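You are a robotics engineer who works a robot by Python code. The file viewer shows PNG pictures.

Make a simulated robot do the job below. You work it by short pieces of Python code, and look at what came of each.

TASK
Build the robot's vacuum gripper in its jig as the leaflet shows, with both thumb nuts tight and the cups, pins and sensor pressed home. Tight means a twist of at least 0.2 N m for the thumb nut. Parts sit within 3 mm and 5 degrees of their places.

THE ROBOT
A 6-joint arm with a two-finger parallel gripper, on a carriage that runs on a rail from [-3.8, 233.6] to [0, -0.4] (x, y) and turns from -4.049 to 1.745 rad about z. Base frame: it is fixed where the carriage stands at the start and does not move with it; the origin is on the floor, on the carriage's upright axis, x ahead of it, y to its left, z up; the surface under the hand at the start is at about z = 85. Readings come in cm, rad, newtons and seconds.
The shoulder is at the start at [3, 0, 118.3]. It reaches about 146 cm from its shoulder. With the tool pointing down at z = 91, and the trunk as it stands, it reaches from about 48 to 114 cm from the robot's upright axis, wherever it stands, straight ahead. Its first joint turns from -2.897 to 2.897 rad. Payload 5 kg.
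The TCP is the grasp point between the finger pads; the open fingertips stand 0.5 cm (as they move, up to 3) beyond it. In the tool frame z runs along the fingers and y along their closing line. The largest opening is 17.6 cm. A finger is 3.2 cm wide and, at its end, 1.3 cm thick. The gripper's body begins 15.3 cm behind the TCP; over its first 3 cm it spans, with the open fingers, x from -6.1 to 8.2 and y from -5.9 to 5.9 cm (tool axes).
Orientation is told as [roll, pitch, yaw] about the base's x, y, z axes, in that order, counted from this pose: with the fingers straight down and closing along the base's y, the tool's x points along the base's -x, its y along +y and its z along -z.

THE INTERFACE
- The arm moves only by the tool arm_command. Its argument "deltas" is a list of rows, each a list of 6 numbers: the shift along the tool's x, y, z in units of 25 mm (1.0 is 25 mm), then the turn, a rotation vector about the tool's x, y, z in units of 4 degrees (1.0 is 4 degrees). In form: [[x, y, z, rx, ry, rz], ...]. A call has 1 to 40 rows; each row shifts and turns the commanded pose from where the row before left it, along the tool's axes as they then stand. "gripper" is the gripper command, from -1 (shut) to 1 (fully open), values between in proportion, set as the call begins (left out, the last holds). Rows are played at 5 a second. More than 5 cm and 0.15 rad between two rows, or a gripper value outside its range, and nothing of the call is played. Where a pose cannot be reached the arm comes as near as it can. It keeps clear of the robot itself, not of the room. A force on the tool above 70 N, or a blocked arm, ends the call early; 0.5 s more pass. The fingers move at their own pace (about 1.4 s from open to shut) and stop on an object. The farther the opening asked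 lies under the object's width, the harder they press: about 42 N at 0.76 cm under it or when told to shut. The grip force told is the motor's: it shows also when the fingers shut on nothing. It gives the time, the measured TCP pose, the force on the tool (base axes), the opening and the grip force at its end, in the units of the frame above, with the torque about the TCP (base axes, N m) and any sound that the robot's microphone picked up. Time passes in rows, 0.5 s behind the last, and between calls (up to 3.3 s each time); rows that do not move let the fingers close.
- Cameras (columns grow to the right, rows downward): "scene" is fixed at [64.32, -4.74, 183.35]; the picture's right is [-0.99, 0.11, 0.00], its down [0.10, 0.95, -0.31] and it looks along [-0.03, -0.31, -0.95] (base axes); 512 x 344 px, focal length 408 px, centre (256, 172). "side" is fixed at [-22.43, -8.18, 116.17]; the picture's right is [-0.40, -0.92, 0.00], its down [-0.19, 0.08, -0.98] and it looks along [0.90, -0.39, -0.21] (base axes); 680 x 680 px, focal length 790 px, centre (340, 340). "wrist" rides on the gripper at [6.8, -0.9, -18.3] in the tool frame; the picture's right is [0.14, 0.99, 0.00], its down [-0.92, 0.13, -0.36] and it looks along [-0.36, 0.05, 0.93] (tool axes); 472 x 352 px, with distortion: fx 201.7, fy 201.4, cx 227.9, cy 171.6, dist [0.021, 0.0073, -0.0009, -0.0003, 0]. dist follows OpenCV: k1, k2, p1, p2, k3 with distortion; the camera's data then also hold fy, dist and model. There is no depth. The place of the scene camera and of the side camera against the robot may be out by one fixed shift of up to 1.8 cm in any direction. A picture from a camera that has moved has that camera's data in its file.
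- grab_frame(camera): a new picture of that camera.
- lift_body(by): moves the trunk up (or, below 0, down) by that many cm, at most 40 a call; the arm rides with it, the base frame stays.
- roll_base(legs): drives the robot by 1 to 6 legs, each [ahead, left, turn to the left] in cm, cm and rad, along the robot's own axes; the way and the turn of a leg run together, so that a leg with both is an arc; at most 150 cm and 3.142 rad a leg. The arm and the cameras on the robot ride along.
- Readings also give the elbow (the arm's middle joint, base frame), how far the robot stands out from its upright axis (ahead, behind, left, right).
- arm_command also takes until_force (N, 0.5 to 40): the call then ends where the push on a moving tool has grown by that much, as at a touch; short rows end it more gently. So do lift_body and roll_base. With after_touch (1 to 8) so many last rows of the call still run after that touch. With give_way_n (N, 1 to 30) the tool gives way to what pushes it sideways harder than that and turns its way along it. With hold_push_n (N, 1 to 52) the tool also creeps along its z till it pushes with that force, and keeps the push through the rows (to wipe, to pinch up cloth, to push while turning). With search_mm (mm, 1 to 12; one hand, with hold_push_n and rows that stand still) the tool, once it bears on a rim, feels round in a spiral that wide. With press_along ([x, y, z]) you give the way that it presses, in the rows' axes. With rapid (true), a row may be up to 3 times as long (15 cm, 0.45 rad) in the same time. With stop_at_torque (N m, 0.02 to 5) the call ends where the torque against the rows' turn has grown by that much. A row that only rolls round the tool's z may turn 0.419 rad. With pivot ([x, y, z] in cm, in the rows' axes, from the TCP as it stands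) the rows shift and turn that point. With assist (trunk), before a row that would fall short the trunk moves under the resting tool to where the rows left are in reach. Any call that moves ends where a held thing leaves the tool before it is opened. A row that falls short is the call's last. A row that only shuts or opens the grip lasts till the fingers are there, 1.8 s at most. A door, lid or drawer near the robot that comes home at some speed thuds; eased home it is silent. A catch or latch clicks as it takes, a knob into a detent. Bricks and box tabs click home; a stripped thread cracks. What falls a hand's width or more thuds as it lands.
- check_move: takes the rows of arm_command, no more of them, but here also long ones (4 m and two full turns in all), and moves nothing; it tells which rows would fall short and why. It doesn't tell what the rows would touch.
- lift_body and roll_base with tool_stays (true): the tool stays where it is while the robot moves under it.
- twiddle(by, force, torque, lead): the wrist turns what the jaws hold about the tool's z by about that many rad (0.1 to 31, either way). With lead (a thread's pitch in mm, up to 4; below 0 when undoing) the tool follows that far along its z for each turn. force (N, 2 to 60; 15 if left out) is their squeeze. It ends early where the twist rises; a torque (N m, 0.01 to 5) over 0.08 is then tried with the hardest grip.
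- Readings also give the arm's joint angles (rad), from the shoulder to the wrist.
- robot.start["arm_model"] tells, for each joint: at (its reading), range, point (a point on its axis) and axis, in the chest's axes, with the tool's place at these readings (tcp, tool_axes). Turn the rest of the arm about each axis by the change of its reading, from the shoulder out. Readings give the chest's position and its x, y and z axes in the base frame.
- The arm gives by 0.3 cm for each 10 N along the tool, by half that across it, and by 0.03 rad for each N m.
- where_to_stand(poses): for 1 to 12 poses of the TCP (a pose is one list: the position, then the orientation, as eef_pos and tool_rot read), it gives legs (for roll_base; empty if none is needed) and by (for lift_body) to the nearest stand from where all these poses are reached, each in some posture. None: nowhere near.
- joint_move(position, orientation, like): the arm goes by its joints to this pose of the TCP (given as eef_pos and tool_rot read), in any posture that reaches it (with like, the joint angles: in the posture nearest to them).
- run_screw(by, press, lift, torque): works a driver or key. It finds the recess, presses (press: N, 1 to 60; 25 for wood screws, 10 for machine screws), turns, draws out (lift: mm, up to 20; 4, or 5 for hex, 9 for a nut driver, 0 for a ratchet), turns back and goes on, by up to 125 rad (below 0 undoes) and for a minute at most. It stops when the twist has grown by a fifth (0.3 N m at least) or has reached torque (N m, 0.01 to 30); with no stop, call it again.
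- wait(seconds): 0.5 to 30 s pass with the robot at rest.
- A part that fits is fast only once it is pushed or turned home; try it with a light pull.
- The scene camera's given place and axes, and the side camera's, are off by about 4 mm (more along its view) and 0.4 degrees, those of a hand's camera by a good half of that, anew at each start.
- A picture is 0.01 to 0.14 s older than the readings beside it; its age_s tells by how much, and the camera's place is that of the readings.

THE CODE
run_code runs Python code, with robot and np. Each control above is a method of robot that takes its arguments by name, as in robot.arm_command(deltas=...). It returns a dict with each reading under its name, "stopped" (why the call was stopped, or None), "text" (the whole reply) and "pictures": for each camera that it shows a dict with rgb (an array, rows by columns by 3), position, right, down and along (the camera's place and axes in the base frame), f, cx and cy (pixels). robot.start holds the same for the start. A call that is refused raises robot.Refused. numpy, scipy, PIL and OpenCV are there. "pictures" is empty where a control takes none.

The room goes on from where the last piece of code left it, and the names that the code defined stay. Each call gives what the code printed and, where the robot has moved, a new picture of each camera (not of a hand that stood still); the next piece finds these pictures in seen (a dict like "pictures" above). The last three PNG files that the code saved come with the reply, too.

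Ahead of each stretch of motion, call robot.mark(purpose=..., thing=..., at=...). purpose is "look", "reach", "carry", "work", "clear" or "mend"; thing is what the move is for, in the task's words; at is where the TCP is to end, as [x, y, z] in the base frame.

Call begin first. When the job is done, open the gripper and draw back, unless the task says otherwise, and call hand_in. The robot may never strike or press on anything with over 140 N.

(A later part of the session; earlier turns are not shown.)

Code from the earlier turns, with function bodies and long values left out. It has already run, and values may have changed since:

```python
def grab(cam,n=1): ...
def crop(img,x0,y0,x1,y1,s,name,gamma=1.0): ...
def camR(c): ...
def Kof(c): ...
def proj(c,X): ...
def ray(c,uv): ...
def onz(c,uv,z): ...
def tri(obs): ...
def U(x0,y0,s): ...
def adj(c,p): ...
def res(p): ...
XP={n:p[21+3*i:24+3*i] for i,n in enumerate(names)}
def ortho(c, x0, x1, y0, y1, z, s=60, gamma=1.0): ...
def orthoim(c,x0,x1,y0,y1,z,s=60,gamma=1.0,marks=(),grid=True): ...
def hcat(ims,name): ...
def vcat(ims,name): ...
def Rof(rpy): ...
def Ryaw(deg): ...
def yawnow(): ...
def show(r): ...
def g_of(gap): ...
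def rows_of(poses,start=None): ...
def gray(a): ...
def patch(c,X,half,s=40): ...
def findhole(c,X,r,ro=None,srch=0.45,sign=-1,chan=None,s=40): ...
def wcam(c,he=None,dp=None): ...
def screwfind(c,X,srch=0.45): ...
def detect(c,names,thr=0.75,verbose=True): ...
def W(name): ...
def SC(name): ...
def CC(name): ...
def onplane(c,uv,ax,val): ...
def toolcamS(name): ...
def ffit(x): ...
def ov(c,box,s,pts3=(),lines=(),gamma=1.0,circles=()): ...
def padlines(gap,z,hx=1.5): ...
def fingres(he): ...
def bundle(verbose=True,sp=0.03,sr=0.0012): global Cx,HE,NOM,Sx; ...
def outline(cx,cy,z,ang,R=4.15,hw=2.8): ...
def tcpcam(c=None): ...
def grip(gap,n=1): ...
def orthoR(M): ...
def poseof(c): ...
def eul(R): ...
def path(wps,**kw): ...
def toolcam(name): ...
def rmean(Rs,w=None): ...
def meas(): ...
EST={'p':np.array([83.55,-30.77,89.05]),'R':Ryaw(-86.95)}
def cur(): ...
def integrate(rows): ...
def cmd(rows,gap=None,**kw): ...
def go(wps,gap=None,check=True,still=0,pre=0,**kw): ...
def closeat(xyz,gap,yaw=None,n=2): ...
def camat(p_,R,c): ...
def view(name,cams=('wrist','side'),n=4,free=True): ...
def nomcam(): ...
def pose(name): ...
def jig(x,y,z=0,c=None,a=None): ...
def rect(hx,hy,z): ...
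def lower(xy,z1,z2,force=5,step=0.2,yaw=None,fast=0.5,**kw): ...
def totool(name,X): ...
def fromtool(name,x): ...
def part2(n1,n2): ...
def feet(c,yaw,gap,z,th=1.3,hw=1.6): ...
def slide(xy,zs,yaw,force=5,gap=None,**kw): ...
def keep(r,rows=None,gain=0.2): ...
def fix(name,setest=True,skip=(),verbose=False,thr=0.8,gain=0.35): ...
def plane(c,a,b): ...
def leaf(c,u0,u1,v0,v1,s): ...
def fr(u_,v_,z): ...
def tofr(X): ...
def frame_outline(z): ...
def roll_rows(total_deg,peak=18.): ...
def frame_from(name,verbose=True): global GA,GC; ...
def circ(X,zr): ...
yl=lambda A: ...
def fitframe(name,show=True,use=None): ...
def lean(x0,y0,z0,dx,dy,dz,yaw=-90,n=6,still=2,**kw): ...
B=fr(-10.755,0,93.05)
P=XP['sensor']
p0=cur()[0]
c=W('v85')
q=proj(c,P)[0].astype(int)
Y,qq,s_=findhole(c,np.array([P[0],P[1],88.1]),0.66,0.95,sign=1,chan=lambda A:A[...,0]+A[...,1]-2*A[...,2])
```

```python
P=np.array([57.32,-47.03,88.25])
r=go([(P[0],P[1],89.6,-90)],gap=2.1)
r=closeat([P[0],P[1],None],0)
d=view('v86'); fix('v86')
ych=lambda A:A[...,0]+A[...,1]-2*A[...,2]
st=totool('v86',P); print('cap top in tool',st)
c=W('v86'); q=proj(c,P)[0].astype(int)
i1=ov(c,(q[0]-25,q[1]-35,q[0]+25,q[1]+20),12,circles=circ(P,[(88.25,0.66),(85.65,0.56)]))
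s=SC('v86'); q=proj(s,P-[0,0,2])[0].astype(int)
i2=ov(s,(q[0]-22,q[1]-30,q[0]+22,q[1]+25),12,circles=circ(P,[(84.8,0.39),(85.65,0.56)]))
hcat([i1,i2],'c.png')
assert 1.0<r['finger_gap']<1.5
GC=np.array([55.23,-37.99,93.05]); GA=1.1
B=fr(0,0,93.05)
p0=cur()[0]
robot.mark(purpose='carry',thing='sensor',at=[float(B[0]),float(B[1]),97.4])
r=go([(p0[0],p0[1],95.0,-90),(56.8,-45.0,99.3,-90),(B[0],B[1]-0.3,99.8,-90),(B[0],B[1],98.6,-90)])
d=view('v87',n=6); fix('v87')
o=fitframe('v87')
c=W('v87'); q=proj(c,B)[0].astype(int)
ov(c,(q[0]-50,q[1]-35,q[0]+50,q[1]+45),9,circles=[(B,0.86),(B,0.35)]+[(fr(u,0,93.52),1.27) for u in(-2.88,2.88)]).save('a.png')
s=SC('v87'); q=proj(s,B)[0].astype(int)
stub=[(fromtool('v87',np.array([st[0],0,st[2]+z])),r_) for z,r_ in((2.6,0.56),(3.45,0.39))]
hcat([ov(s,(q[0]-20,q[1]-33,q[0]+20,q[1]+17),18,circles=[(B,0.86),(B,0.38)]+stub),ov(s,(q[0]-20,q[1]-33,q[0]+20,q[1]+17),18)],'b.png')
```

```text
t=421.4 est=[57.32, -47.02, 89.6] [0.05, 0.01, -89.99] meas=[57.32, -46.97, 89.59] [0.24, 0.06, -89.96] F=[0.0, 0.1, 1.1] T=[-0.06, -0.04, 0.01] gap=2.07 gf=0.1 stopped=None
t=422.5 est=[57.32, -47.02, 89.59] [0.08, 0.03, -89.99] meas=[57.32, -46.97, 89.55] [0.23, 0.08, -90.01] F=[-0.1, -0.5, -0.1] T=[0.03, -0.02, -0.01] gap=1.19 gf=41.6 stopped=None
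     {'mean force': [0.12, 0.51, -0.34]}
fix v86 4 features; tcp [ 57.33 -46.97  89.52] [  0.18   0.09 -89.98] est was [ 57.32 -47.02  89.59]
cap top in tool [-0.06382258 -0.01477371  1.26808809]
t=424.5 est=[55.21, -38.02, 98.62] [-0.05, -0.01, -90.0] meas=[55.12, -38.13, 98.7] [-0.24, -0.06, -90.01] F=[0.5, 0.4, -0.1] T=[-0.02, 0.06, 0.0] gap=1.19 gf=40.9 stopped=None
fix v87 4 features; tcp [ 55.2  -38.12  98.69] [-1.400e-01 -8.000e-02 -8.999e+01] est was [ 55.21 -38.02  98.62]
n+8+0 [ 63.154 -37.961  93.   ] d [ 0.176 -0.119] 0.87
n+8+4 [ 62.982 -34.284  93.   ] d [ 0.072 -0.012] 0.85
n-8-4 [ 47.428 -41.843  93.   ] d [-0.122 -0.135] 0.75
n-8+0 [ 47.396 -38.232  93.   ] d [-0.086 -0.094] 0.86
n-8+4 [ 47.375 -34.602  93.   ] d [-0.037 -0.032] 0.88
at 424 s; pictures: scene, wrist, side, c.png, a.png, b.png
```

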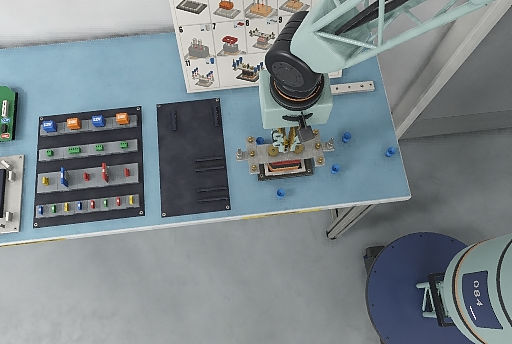

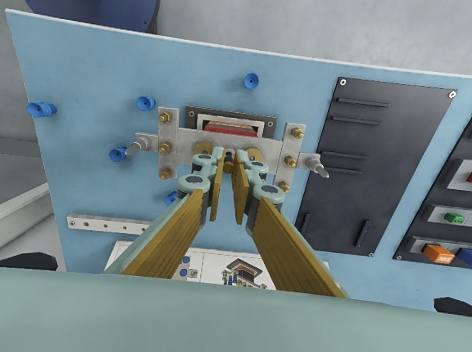

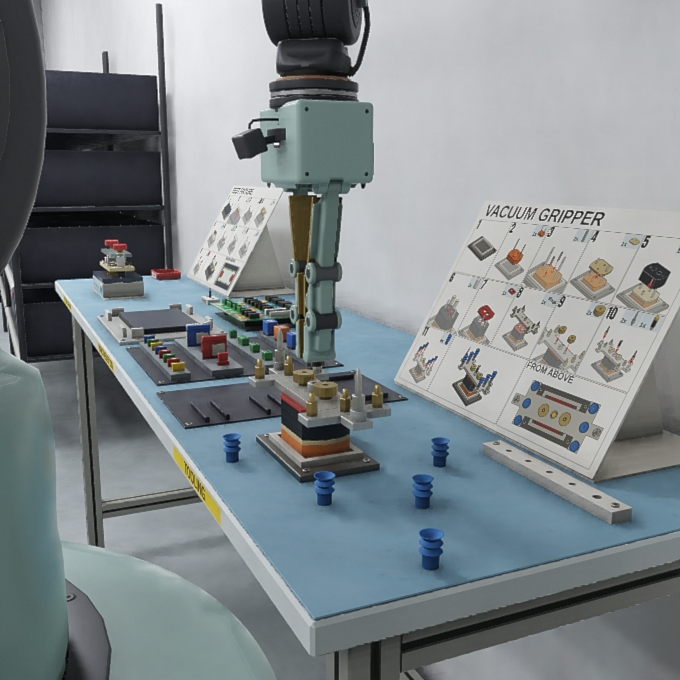

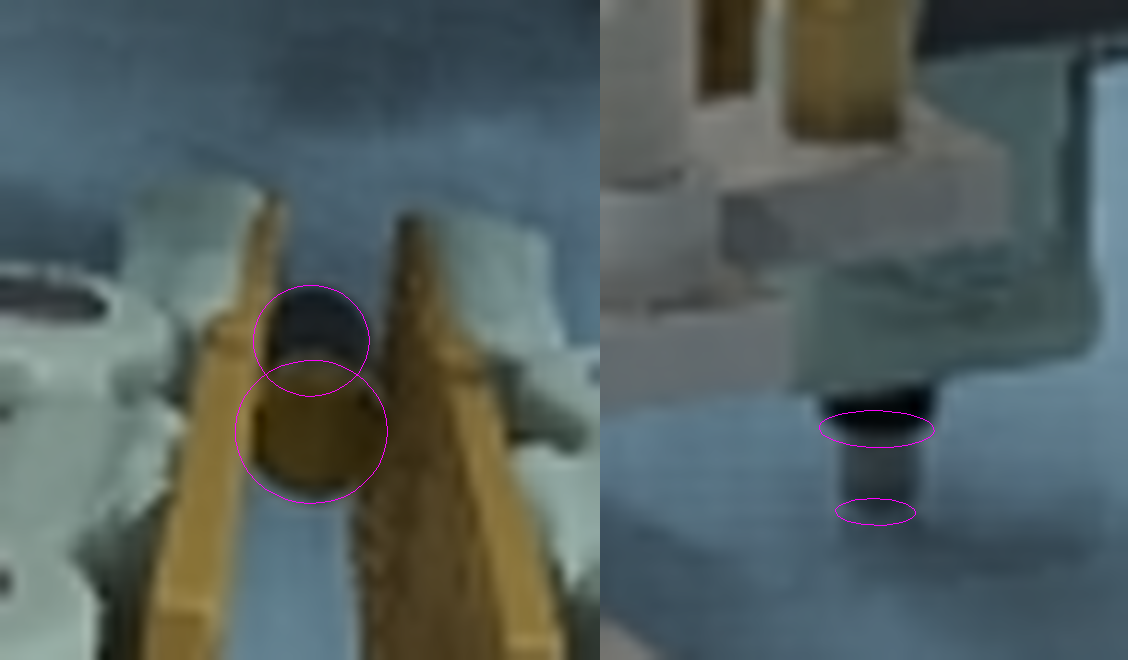

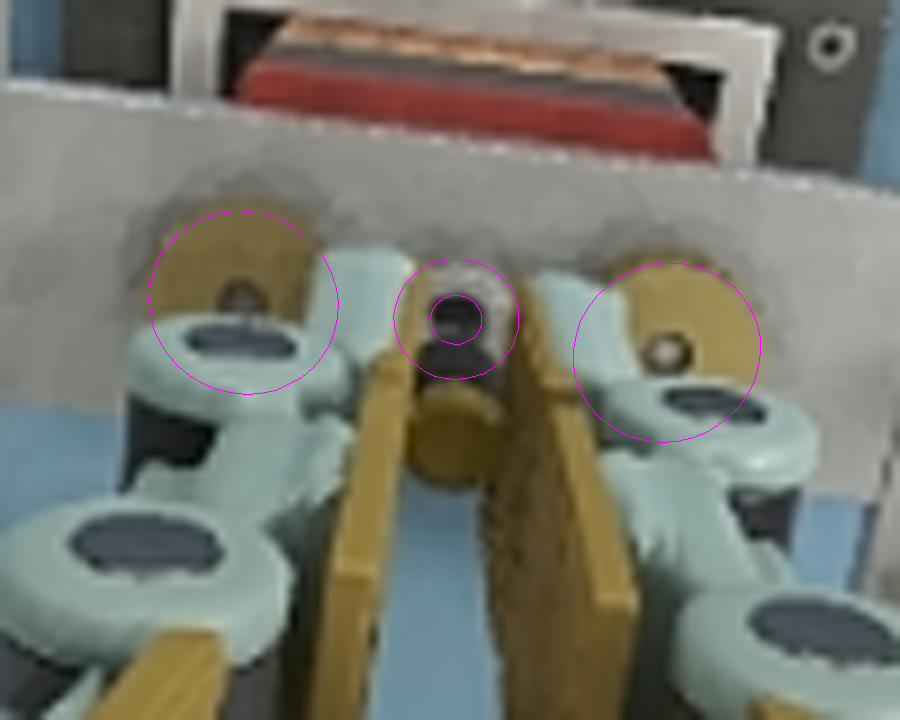

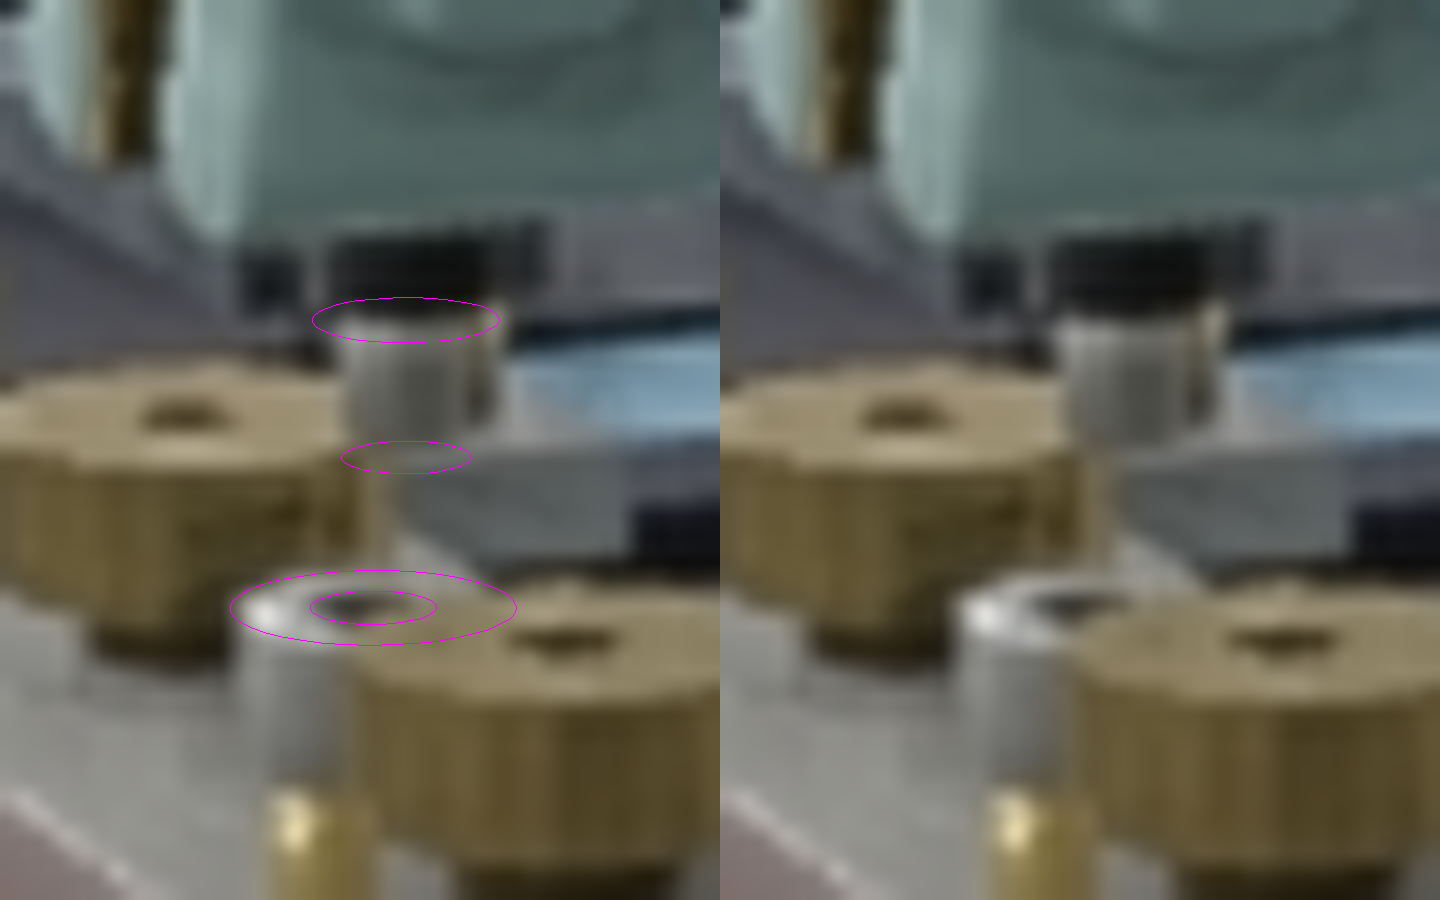

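```python
r=slide((55.22,-37.90),[(97.95,0.22),(97.3,0.11)],-90,force=4)
z=meas()[0][2]
d=view('v88',free=False)
s=SC('v88'); q=proj(s,B)[0].astype(int)
ims=[ov(s,(q[0]-20,q[1]-25,q[0]+20,q[1]+17),16)]
if z<97.55:
    robot.mark(purpose='work',thing='sensor',at=[55.22,-37.9,96.88])
    r=lean(55.22,-37.90,cur()[0][2],0,0,96.42-cur()[0][2],n=7)
    d=view('v89',free=False); fix('v89',setest=False)
    ims.append(ov(SC('v89'),(q[0]-20,q[1]-25,q[0]+20,q[1]+17),16))
    c=W('v89'); q=proj(c,B)[0].astype(int)
    ov(c,(q[0]-50,q[1]-35,q[0]+50,q[1]+45),9).save('b.png')
hcat(ims,'a.png')
```

```text
t=427.3 est=[55.22, -37.9, 97.34] [0.0, 0.0, -90.0] meas=[55.17, -37.9, 97.34] [-0.09, -0.08, -90.04] F=[-0.2, 0.1, -0.2] T=[-0.01, -0.03, -0.01] gap=1.19 gf=41.7 stopped=stopped in row 10: the force on the tool changed by as much as was ask
t=429.1 est=[55.22, -37.9, 96.42] [0.0, 0.0, -90.0] meas=[55.19, -37.94, 96.95] [-0.08, -0.03, -89.98] F=[-0.4, 1.4, 7.1] T=[0.06, 0.05, -0.01] gap=1.19 gf=41.3 stopped=None
     {'mean force': [-0.92, 0.62, 7.66], 'heard': 'snap'}
fix v89 4 features; tcp [ 55.23 -37.95  96.89] [-5.000e-02 -2.000e-02 -8.996e+01] est was [ 55.22 -37.9   96.42]
at 429 s; pictures: scene, wrist, side, b.png, a.png
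```

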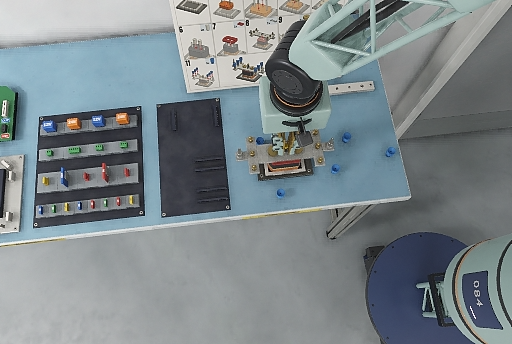

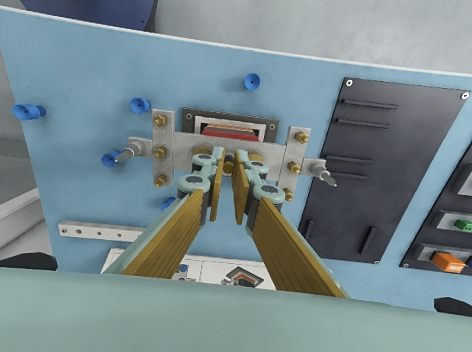

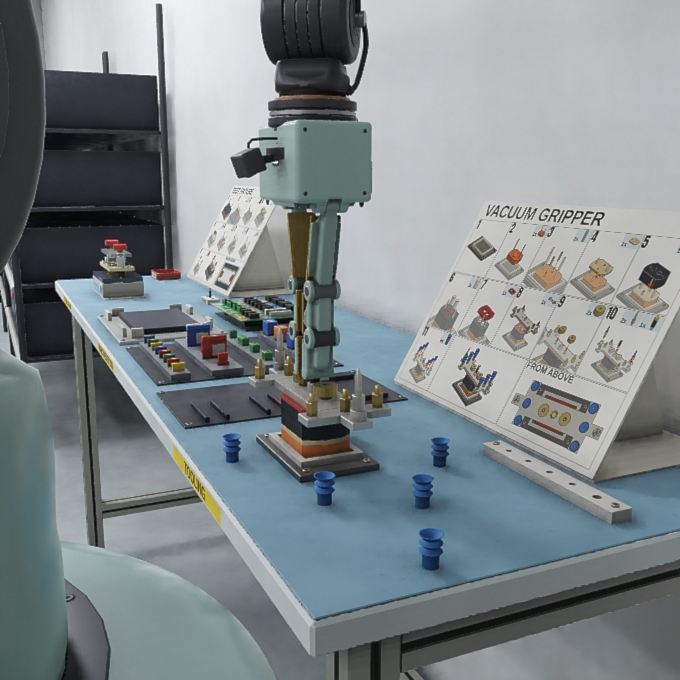

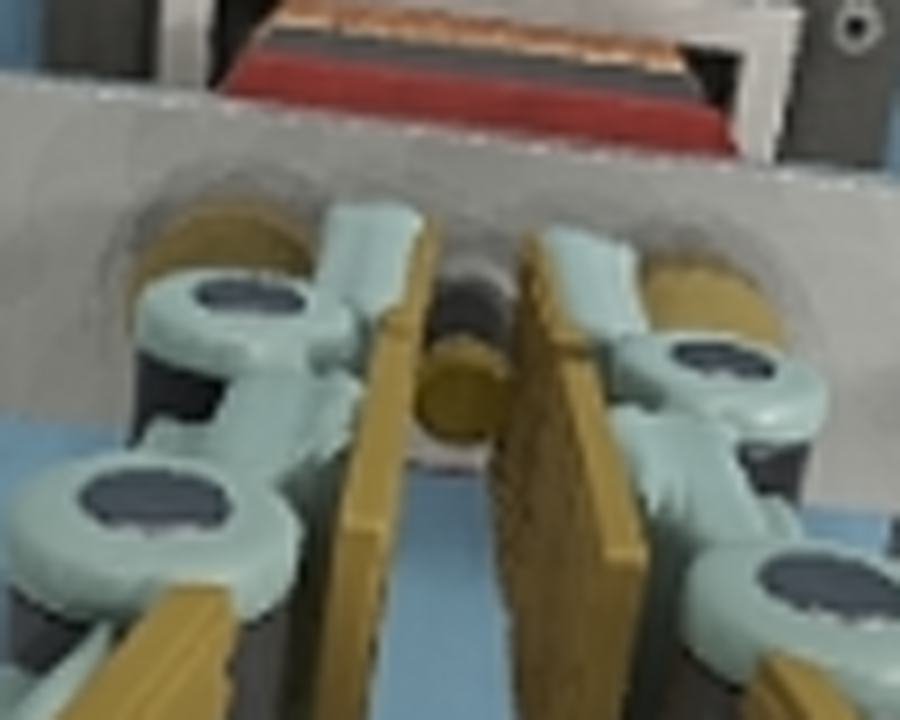

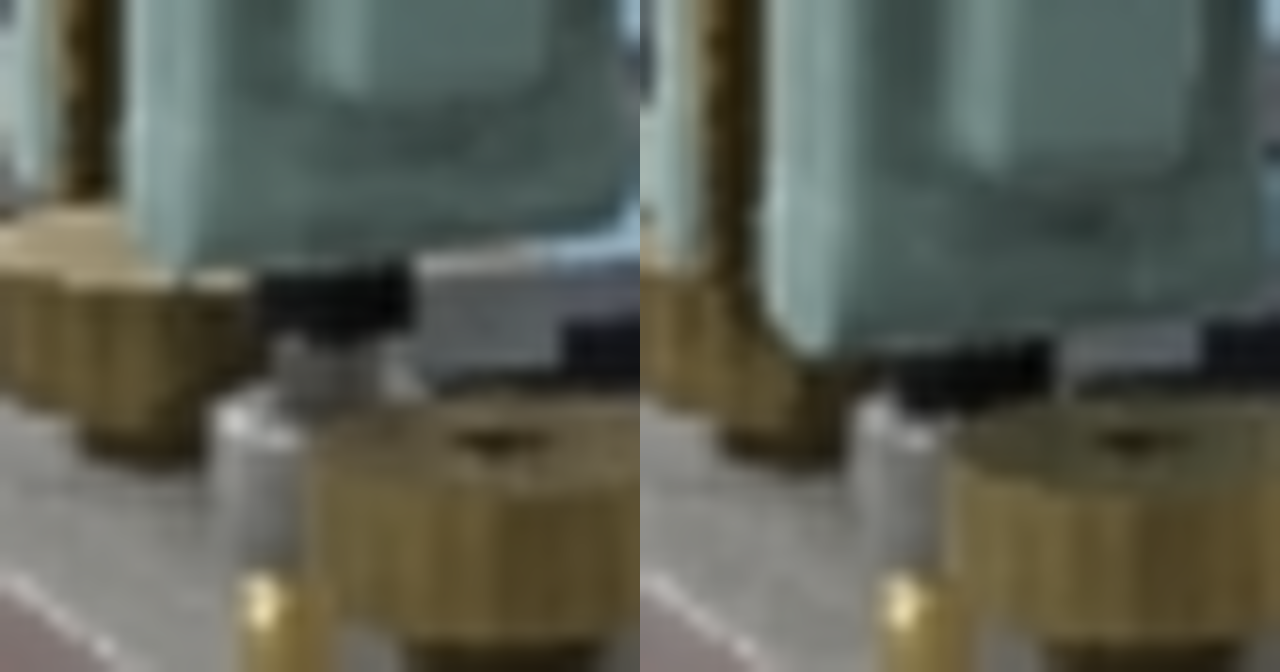

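```python
r=lean(55.22,-37.90,96.42,0,-0.02,0.48,n=3,still=2)
s=SC('v89')
ims=[]
for nm in('cupC','cupD','cupE'):
    P=XP[nm]; q=proj(s,P-[0,0,1.4])[0].astype(int)
    ims.append(ov(s,(q[0]-20,q[1]-27,q[0]+20,q[1]+27),13,circles=circ(P,[(87.6,1.0),(86.85,0.95),(86.15,0.95),(84.8,0.675)])))
    print(nm,P)
hcat(ims,'a.png')
for nm in('cupA','cupB','cupF'): print(nm,XP[nm])
s=SC('v68'); ov(s,(490,240,630,460),5).save('b.png')
```

```text
t=430.2 est=[55.22, -37.92, 96.9] [0.0, 0.0, -90.0] meas=[55.19, -37.95, 96.95] [-0.11, -0.0, -89.98] F=[-0.6, 0.9, -7.2] T=[0.04, -0.01, 0.0] gap=1.15 gf=41.9 stopped=None
     {'mean force': [0.36, -0.13, -6.0]}
cupC [ 42.79475483 -33.99767369  87.63907538]
cupD [ 38.56733945 -42.15183541  87.64889172]
cupE [ 28.24530534 -37.10230876  87.71138786]
cupA [ 60.64478422 -43.1475162   87.65778069]
cupB [ 47.12776033 -49.07030638  87.62629391]
cupF [ 57.03808051 -29.129388    87.59922741]
at 430 s; pictures: scene, wrist, side, a.png, b.png
```

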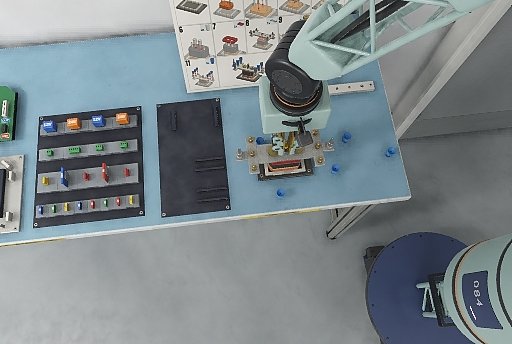

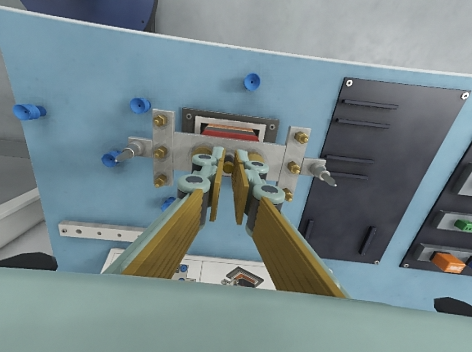

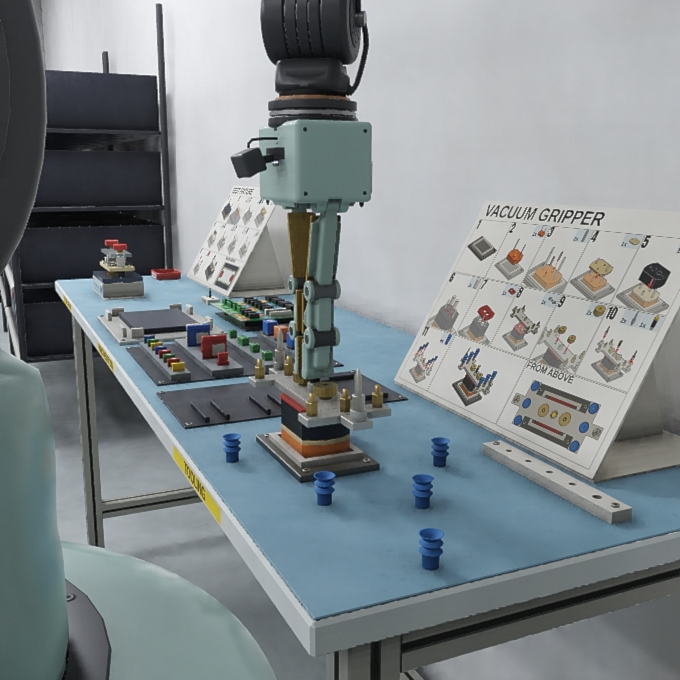

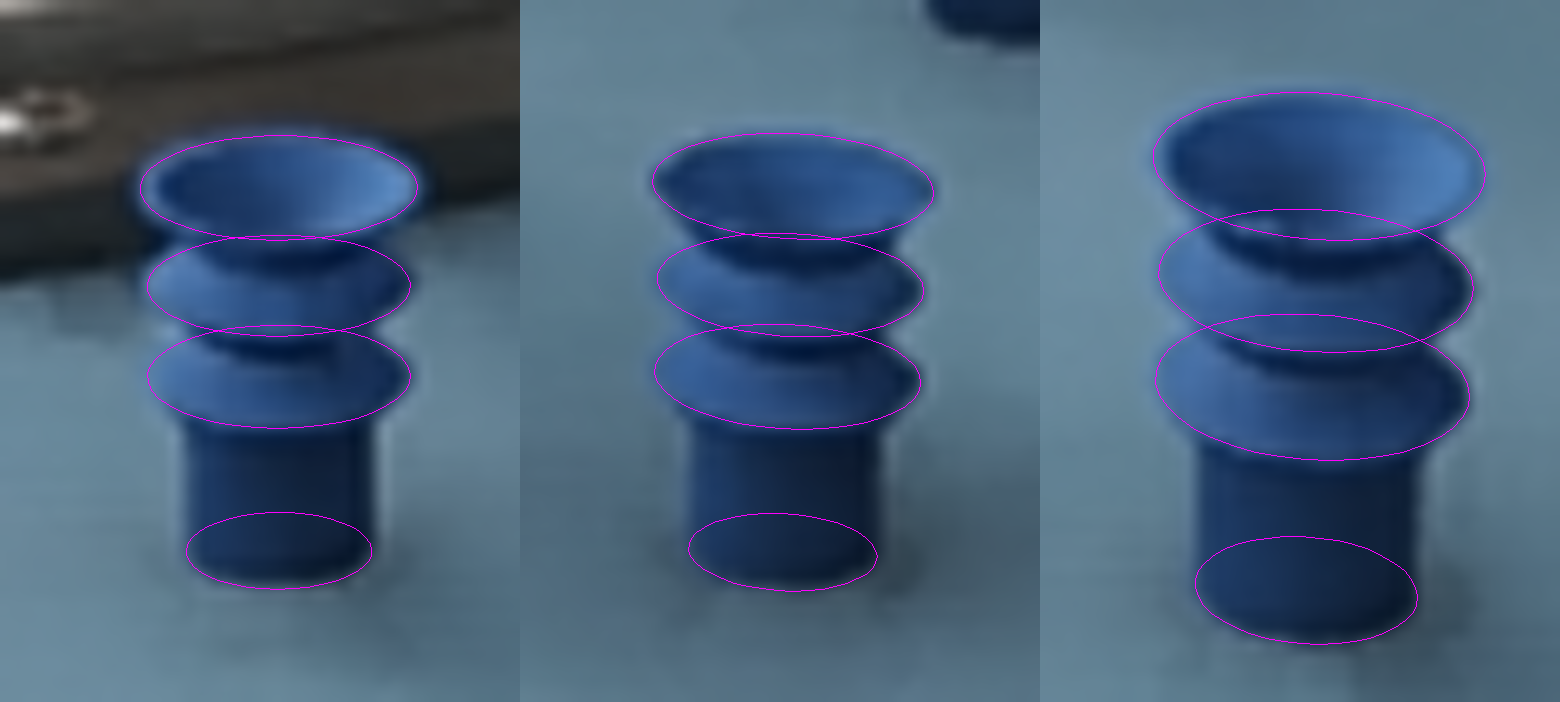

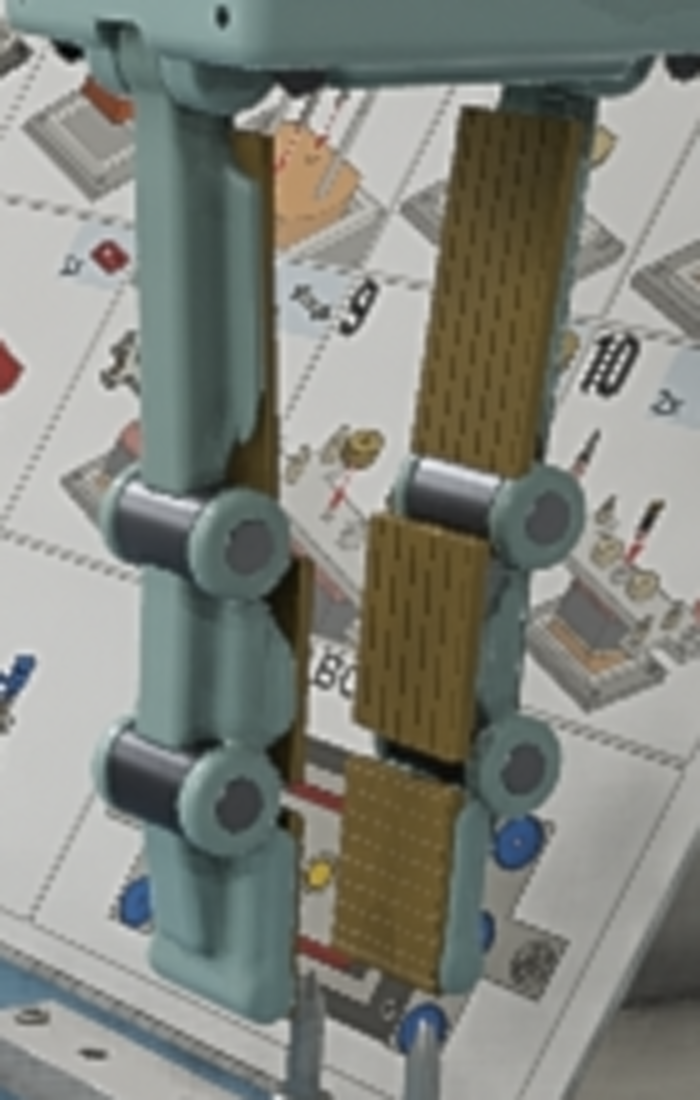

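```python
bch=lambda A:A[...,2]-A[...,0]-0.8*A[...,1]
def cupfind(name,P):
    c=W(name)
    Y,q,s_=findhole(c,np.array([P[0],P[1],87.62]),1.0,1.25,srch=0.5,sign=1,chan=lambda A:(A[...,2]-A[...,1])/(A.sum(-1)+10)*300)
    H,q,s2=findhole(c,np.array([P[0],P[1],86.9]),0.15,0.45,srch=0.5,sign=-1)
    print('rim',None if Y is None else Y.round(3),round(s_,2),'hole',None if H is None else H.round(3),round(s2,2))
    return Y,H
cupzr=[(87.62,1.0),(86.15,0.95),(84.8,0.675)]
P=XP['cupF']; p0=cur()[0]
robot.mark(purpose='clear',thing='sensor',at=[55.22,-37.92,99.6])
robot.mark(purpose='reach',thing='first cup',at=[float(P[0]),float(P[1]),88.8])
r=go([(p0[0],p0[1],100.0,-90),(56.3,-32.5,99.5,-75),(P[0],P[1],95.5,-55),(P[0],P[1],91.6,-55)],gap=3.2,pre=1)
d=view('v90',n=6); fix('v90')
cupfind('v90',P)
c=W('v90'); q=proj(c,P)[0].astype(int)
ov(c,(q[0]-50,q[1]-45,q[0]+50,q[1]+40),9,circles=circ(P,cupzr),lines=feet(P,-55,3.2,85.75)).save('a.png')
ov(SC('v90'),(220,325,400,485),6).save('b.png')
```

```text
t=433.6 est=[57.04, -29.1, 91.62] [-0.03, 0.03, -55.03] meas=[57.06, -28.97, 91.69] [-0.15, 0.17, -55.17] F=[0.0, -0.5, 0.0] T=[0.01, 0.05, 0.0] gap=3.26 gf=0.0 stopped=None
fix v90 6 features; tcp [ 56.96 -28.99  91.64] [ -0.12   0.17 -55.12] est was [ 57.04 -29.1   91.62]
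rim [ 56.954 -29.046  87.62 ] 0.83 hole [ 57.089 -29.085  86.9  ] 0.53
at 434 s; pictures: scene, wrist, side, a.png, b.png
```

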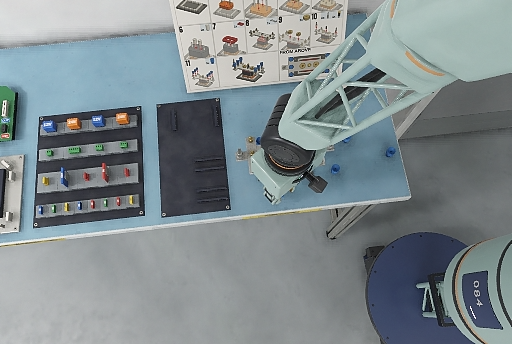

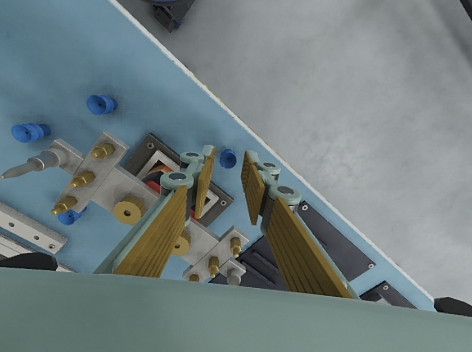

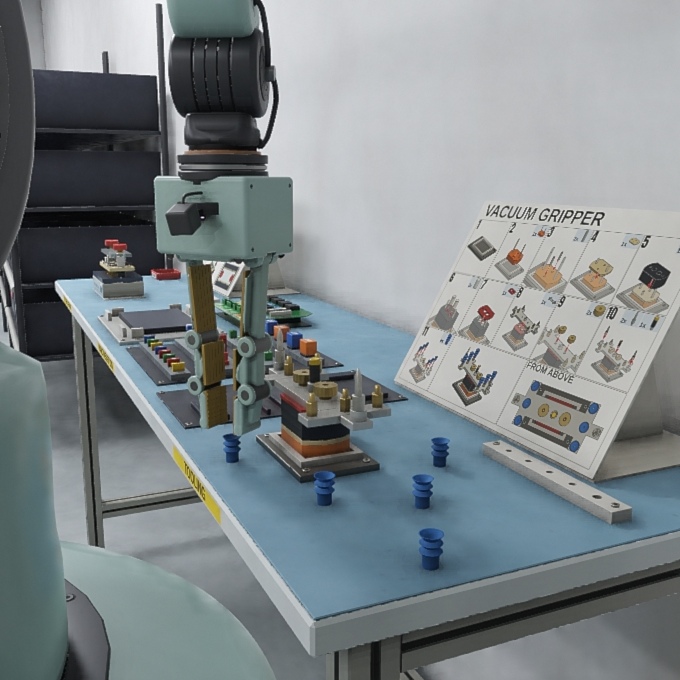

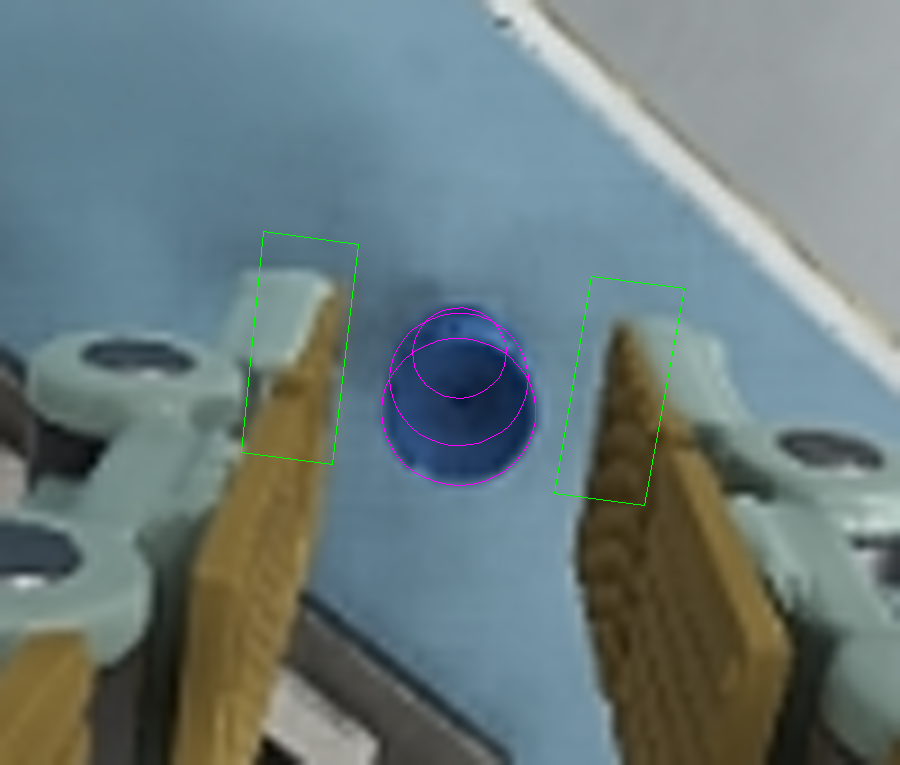

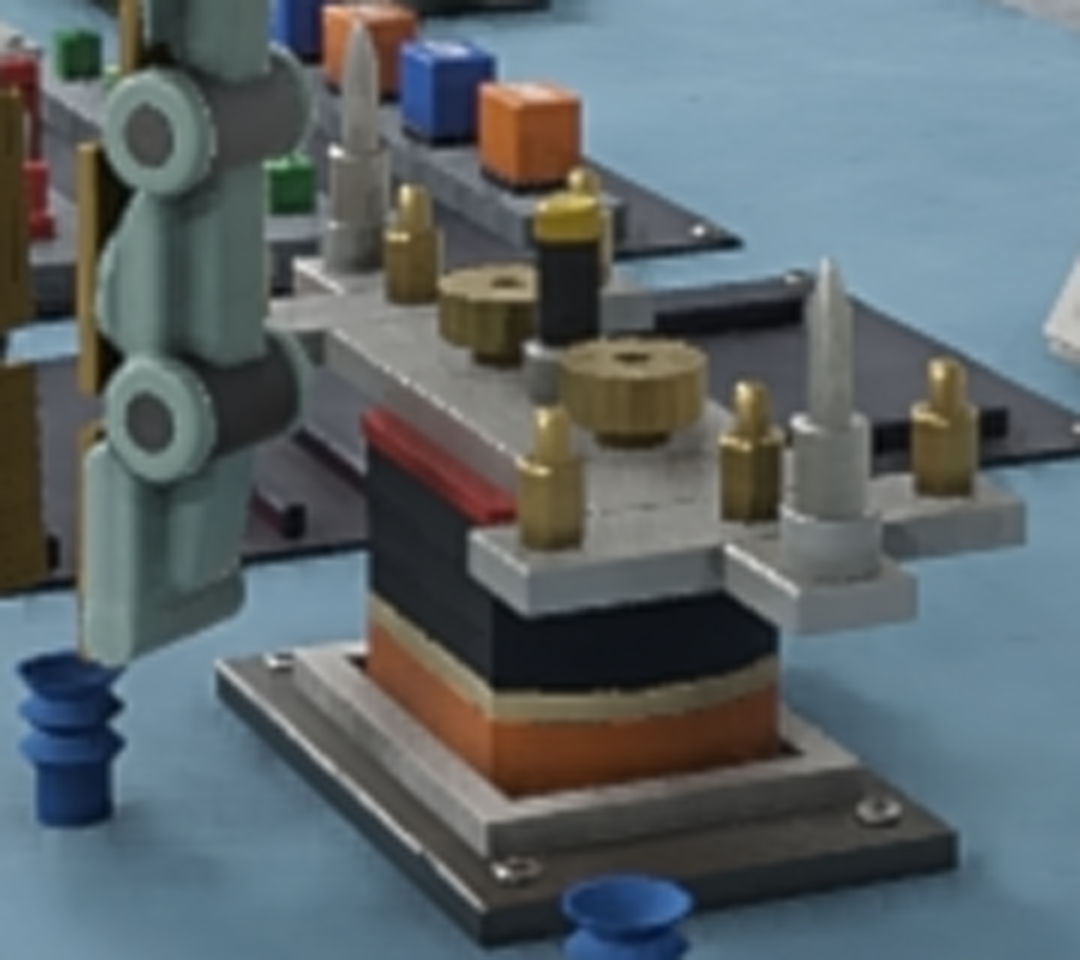

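```python
P=np.array([57.02,-29.11,87.62])
r=go([(P[0],P[1],88.8,-55)],gap=2.8)
r=closeat([P[0],P[1],None],1.35)
d=view('v91'); fix('v91')
ct=totool('v91',P); print('cup top in tool',ct)
c=W('v91'); q=proj(c,P)[0].astype(int)
i1=ov(c,(q[0]-25,q[1]-35,q[0]+25,q[1]+20),12,circles=circ(P,cupzr),gamma=0.7)
s=SC('v91'); q=proj(s,P-[0,0,2])[0].astype(int)
i2=ov(s,(q[0]-22,q[1]-30,q[0]+22,q[1]+25),12,circles=circ(P,cupzr[2:]))
hcat([i1,i2],'c.png')
assert 1.6<r['finger_gap']<2.2
N=fr(7.75,0,94.33); print(N)
p0=cur()[0]
robot.mark(purpose='carry',thing='first cup',at=[float(N[0]),float(N[1]),97.9])
r=go([(p0[0],p0[1],95.0,-50),(60.2,-32.8,99.9,-12),(N[0]-0.2,N[1]+0.8,100.0,0),(N[0],N[1],99.0,0)])
d=view('v92',n=6); fix('v92')
o=fitframe('v92')
def showplace(name,N,ct,tag=''):
    c=W(name); q=proj(c,N)[0].astype(int)
    cupc=[(fromtool(name,np.array([ct[0],ct[1],ct[2]+z])),r_) for z,r_ in((0,1.0),(1.47,0.95),(2.82,0.675))]
    nips=[(fr(u,v,94.33),0.25) for u in(-7.75,7.75) for v in(-3.57,0,3.57)]+[(fr(u,v,92.05),0.62) for u in(-7.75,7.75) for v in(-3.57,0,3.57)]
    ov(c,(q[0]-55,q[1]-55,q[0]+55,q[1]+45),9,circles=nips+cupc[:2],gamma=0.8).save('a.png')
    s=SC(name); q=proj(s,N)[0].astype(int)
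    hcat([ov(s,(q[0]-20,q[1]-28,q[0]+20,q[1]+22),18,circles=[(N,0.25),(N-[0,0,0.93],0.62)]+cupc[2:]),ov(s,(q[0]-20,q[1]-28,q[0]+20,q[1]+22),18)],'b.png')
showplace('v92',N,np.array([ct[0],0,ct[2]]))
```

```text
t=434.7 est=[57.04, -29.1, 88.82] [0.04, -0.04, -55.03] meas=[57.12, -29.07, 88.91] [0.21, -0.19, -55.16] F=[0.3, 1.2, 0.3] T=[0.02, -0.02, -0.02] gap=2.82 gf=0.2 stopped=None
t=435.8 est=[57.04, -29.12, 88.84] [0.06, -0.05, -55.07] meas=[57.14, -29.16, 88.91] [0.15, -0.12, -55.2] F=[-0.5, -0.6, 0.2] T=[-0.05, 0.0, 0.01] gap=1.83 gf=19.6 stopped=None
     {'mean force': [-0.02, -0.03, 0.25]}
fix v91 5 features; tcp [ 57.1  -29.09  88.88] [  0.25  -0.06 -55.12] est was [ 57.04 -29.12  88.84]
cup top in tool [ 0.03294295 -0.08106467  1.2557846 ]
[ 62.97857177 -37.84121982  94.33      ]
t=438.7 est=[62.99, -37.82, 99.03] [-0.04, 0.01, -0.05] meas=[63.04, -37.76, 99.15] [-0.18, 0.04, -0.25] F=[0.9, 0.5, 0.6] T=[0.0, 0.02, -0.02] gap=1.83 gf=20.0 stopped=None
fix v92 3 features; tcp [ 62.96 -37.78  99.13] [-0.1   0.07 -0.18] est was [ 62.99 -37.82  99.03]
nf [ 58.118 -37.915  93.52 ] d [0.009 0.02 ] 0.89
nn [ 52.329 -38.005  93.52 ] d [-0.021  0.04 ] 0.88
nfh [ 58.115 -37.913  93.52 ] d [0.006 0.022] 0.95
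nnh [ 52.333 -38.006  93.52 ] d [-0.017  0.039] 0.95
n+8-4 [ 62.9   -41.401  93.   ] d [-0.147  0.009] 0.8
n+8+4 [ 62.804 -34.229  93.   ] d [-0.106  0.043] 0.86
at 439 s; pictures: scene, wrist, side, c.png, a.png, b.png
```

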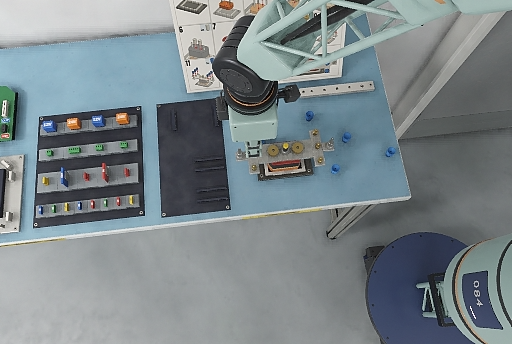

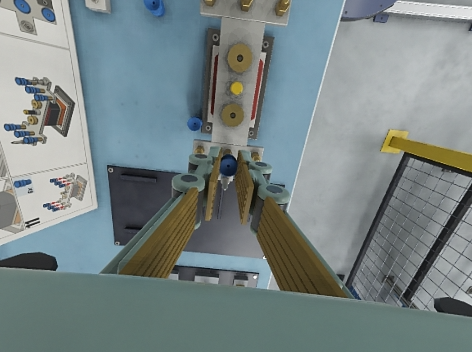

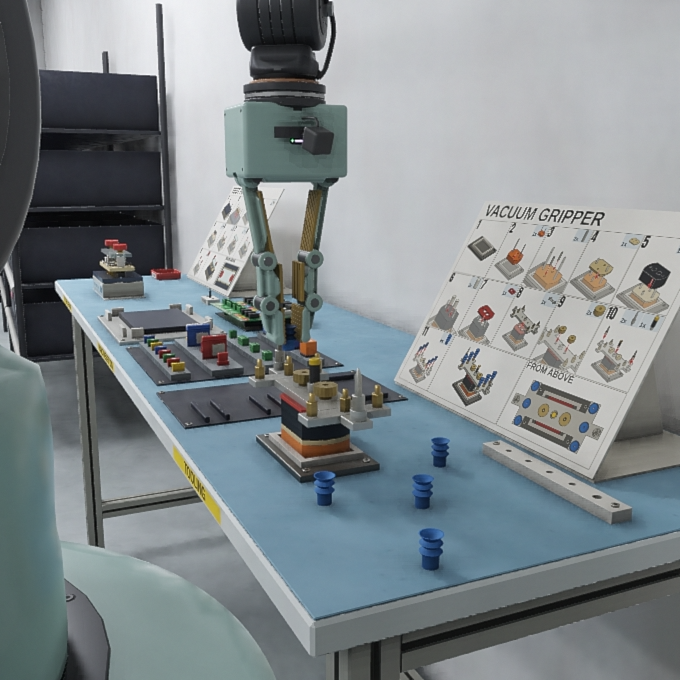

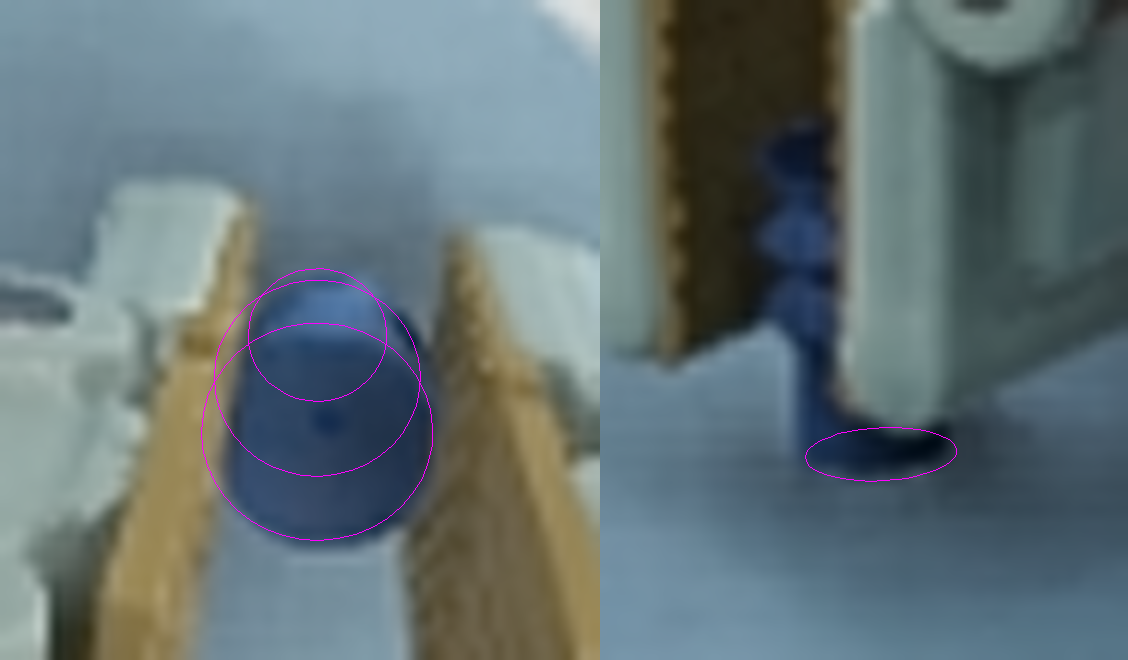

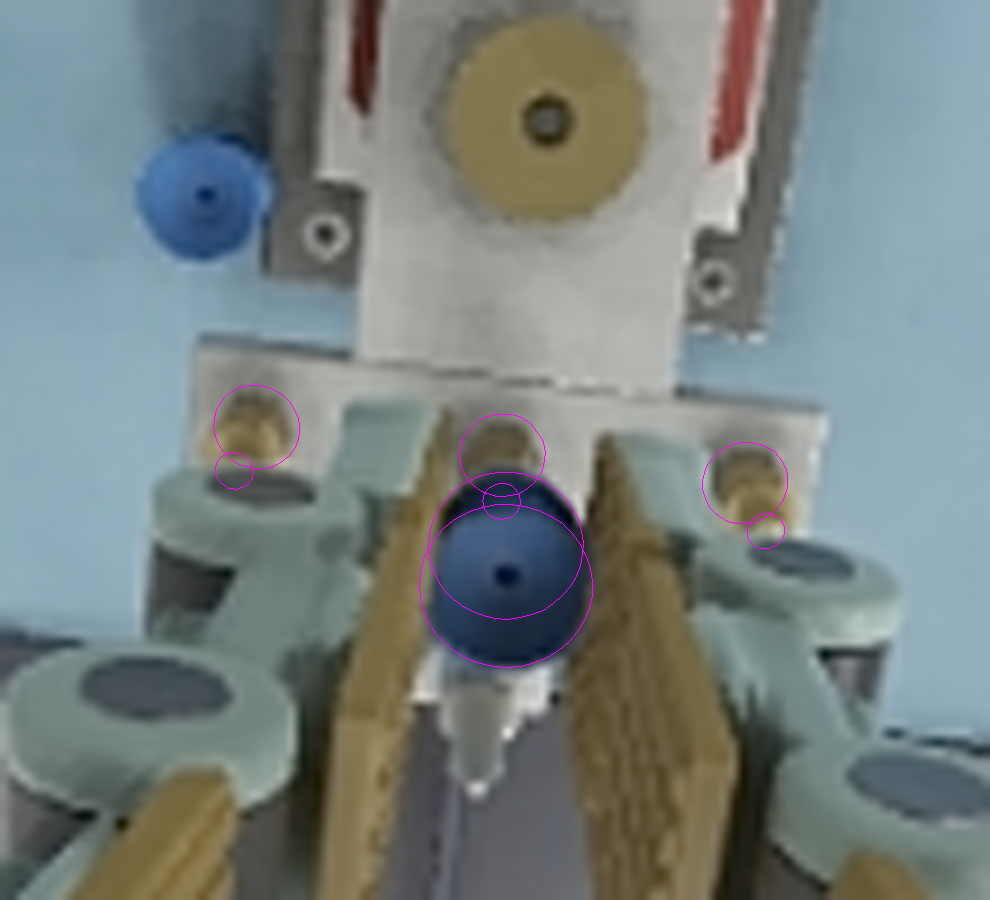

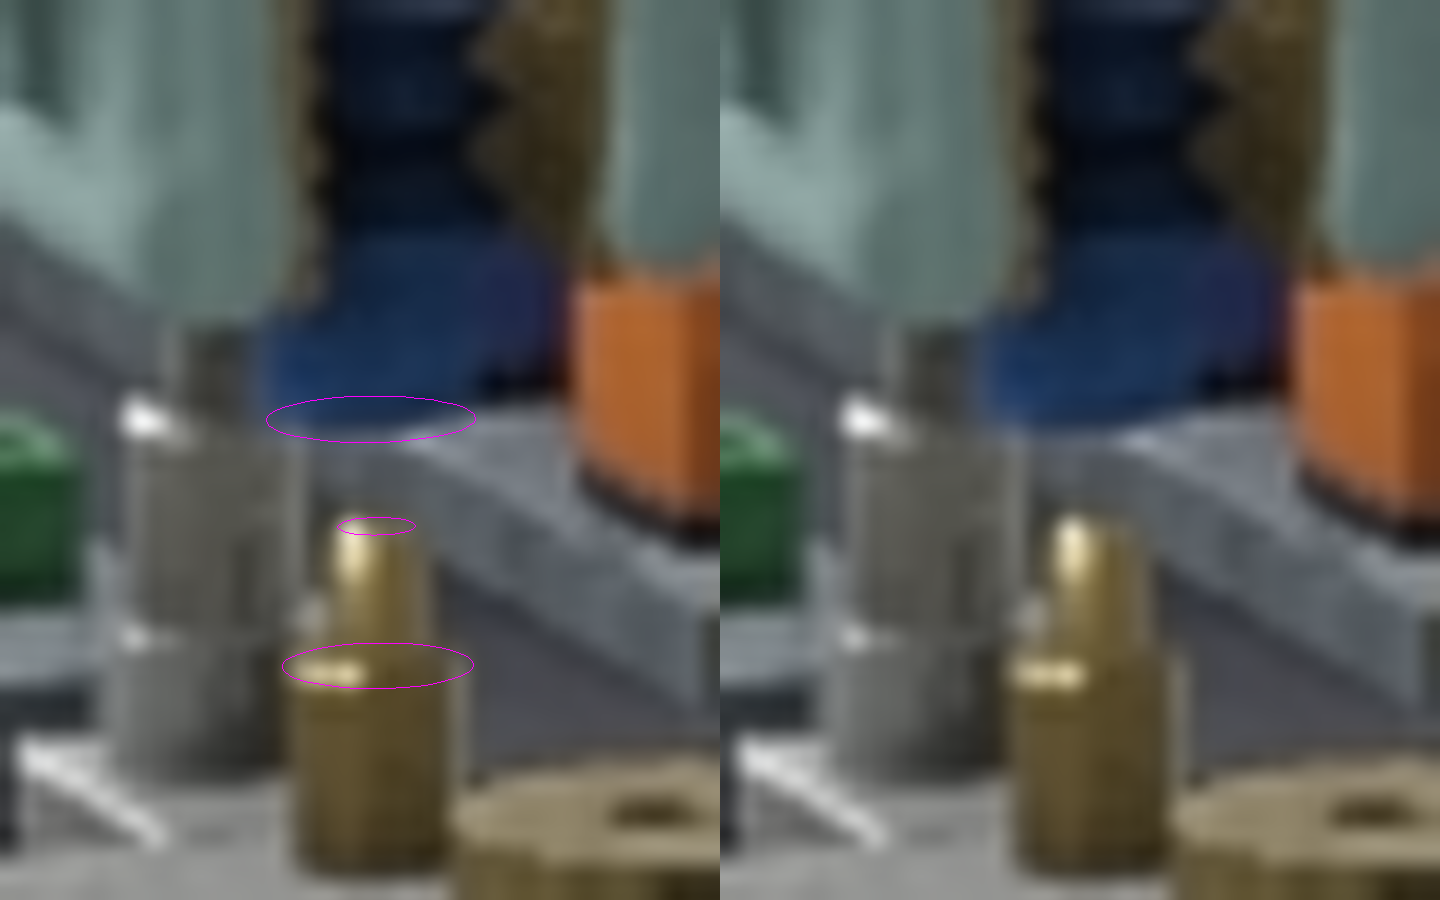

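```python
r=slide((62.99,-37.82),[(98.6,0.23),(97.8,0.115)],0,force=4,gap=1.0)
d=view('v93',free=False); fix('v93',setest=False)
s=SC('v93'); q=proj(s,N)[0].astype(int)
ov(s,(q[0]-20,q[1]-28,q[0]+20,q[1]+22),18).save('a.png')
```

```text
t=441.1 est=[62.99, -37.82, 97.98] [-0.0, 0.0, 0.0] meas=[63.05, -37.87, 97.98] [0.18, 0.03, -0.24] F=[-0.1, -0.3, -1.4] T=[-0.02, 0.0, -0.02] gap=1.83 gf=42.0 stopped=stopped in row 10: the force on the tool changed by as much as was ask
fix v93 2 features; tcp [ 63.04 -37.87  98.01] [ 0.18  0.03 -0.23] est was [ 62.99 -37.82  97.98]
at 441 s; pictures: scene, wrist, side, a.png
```

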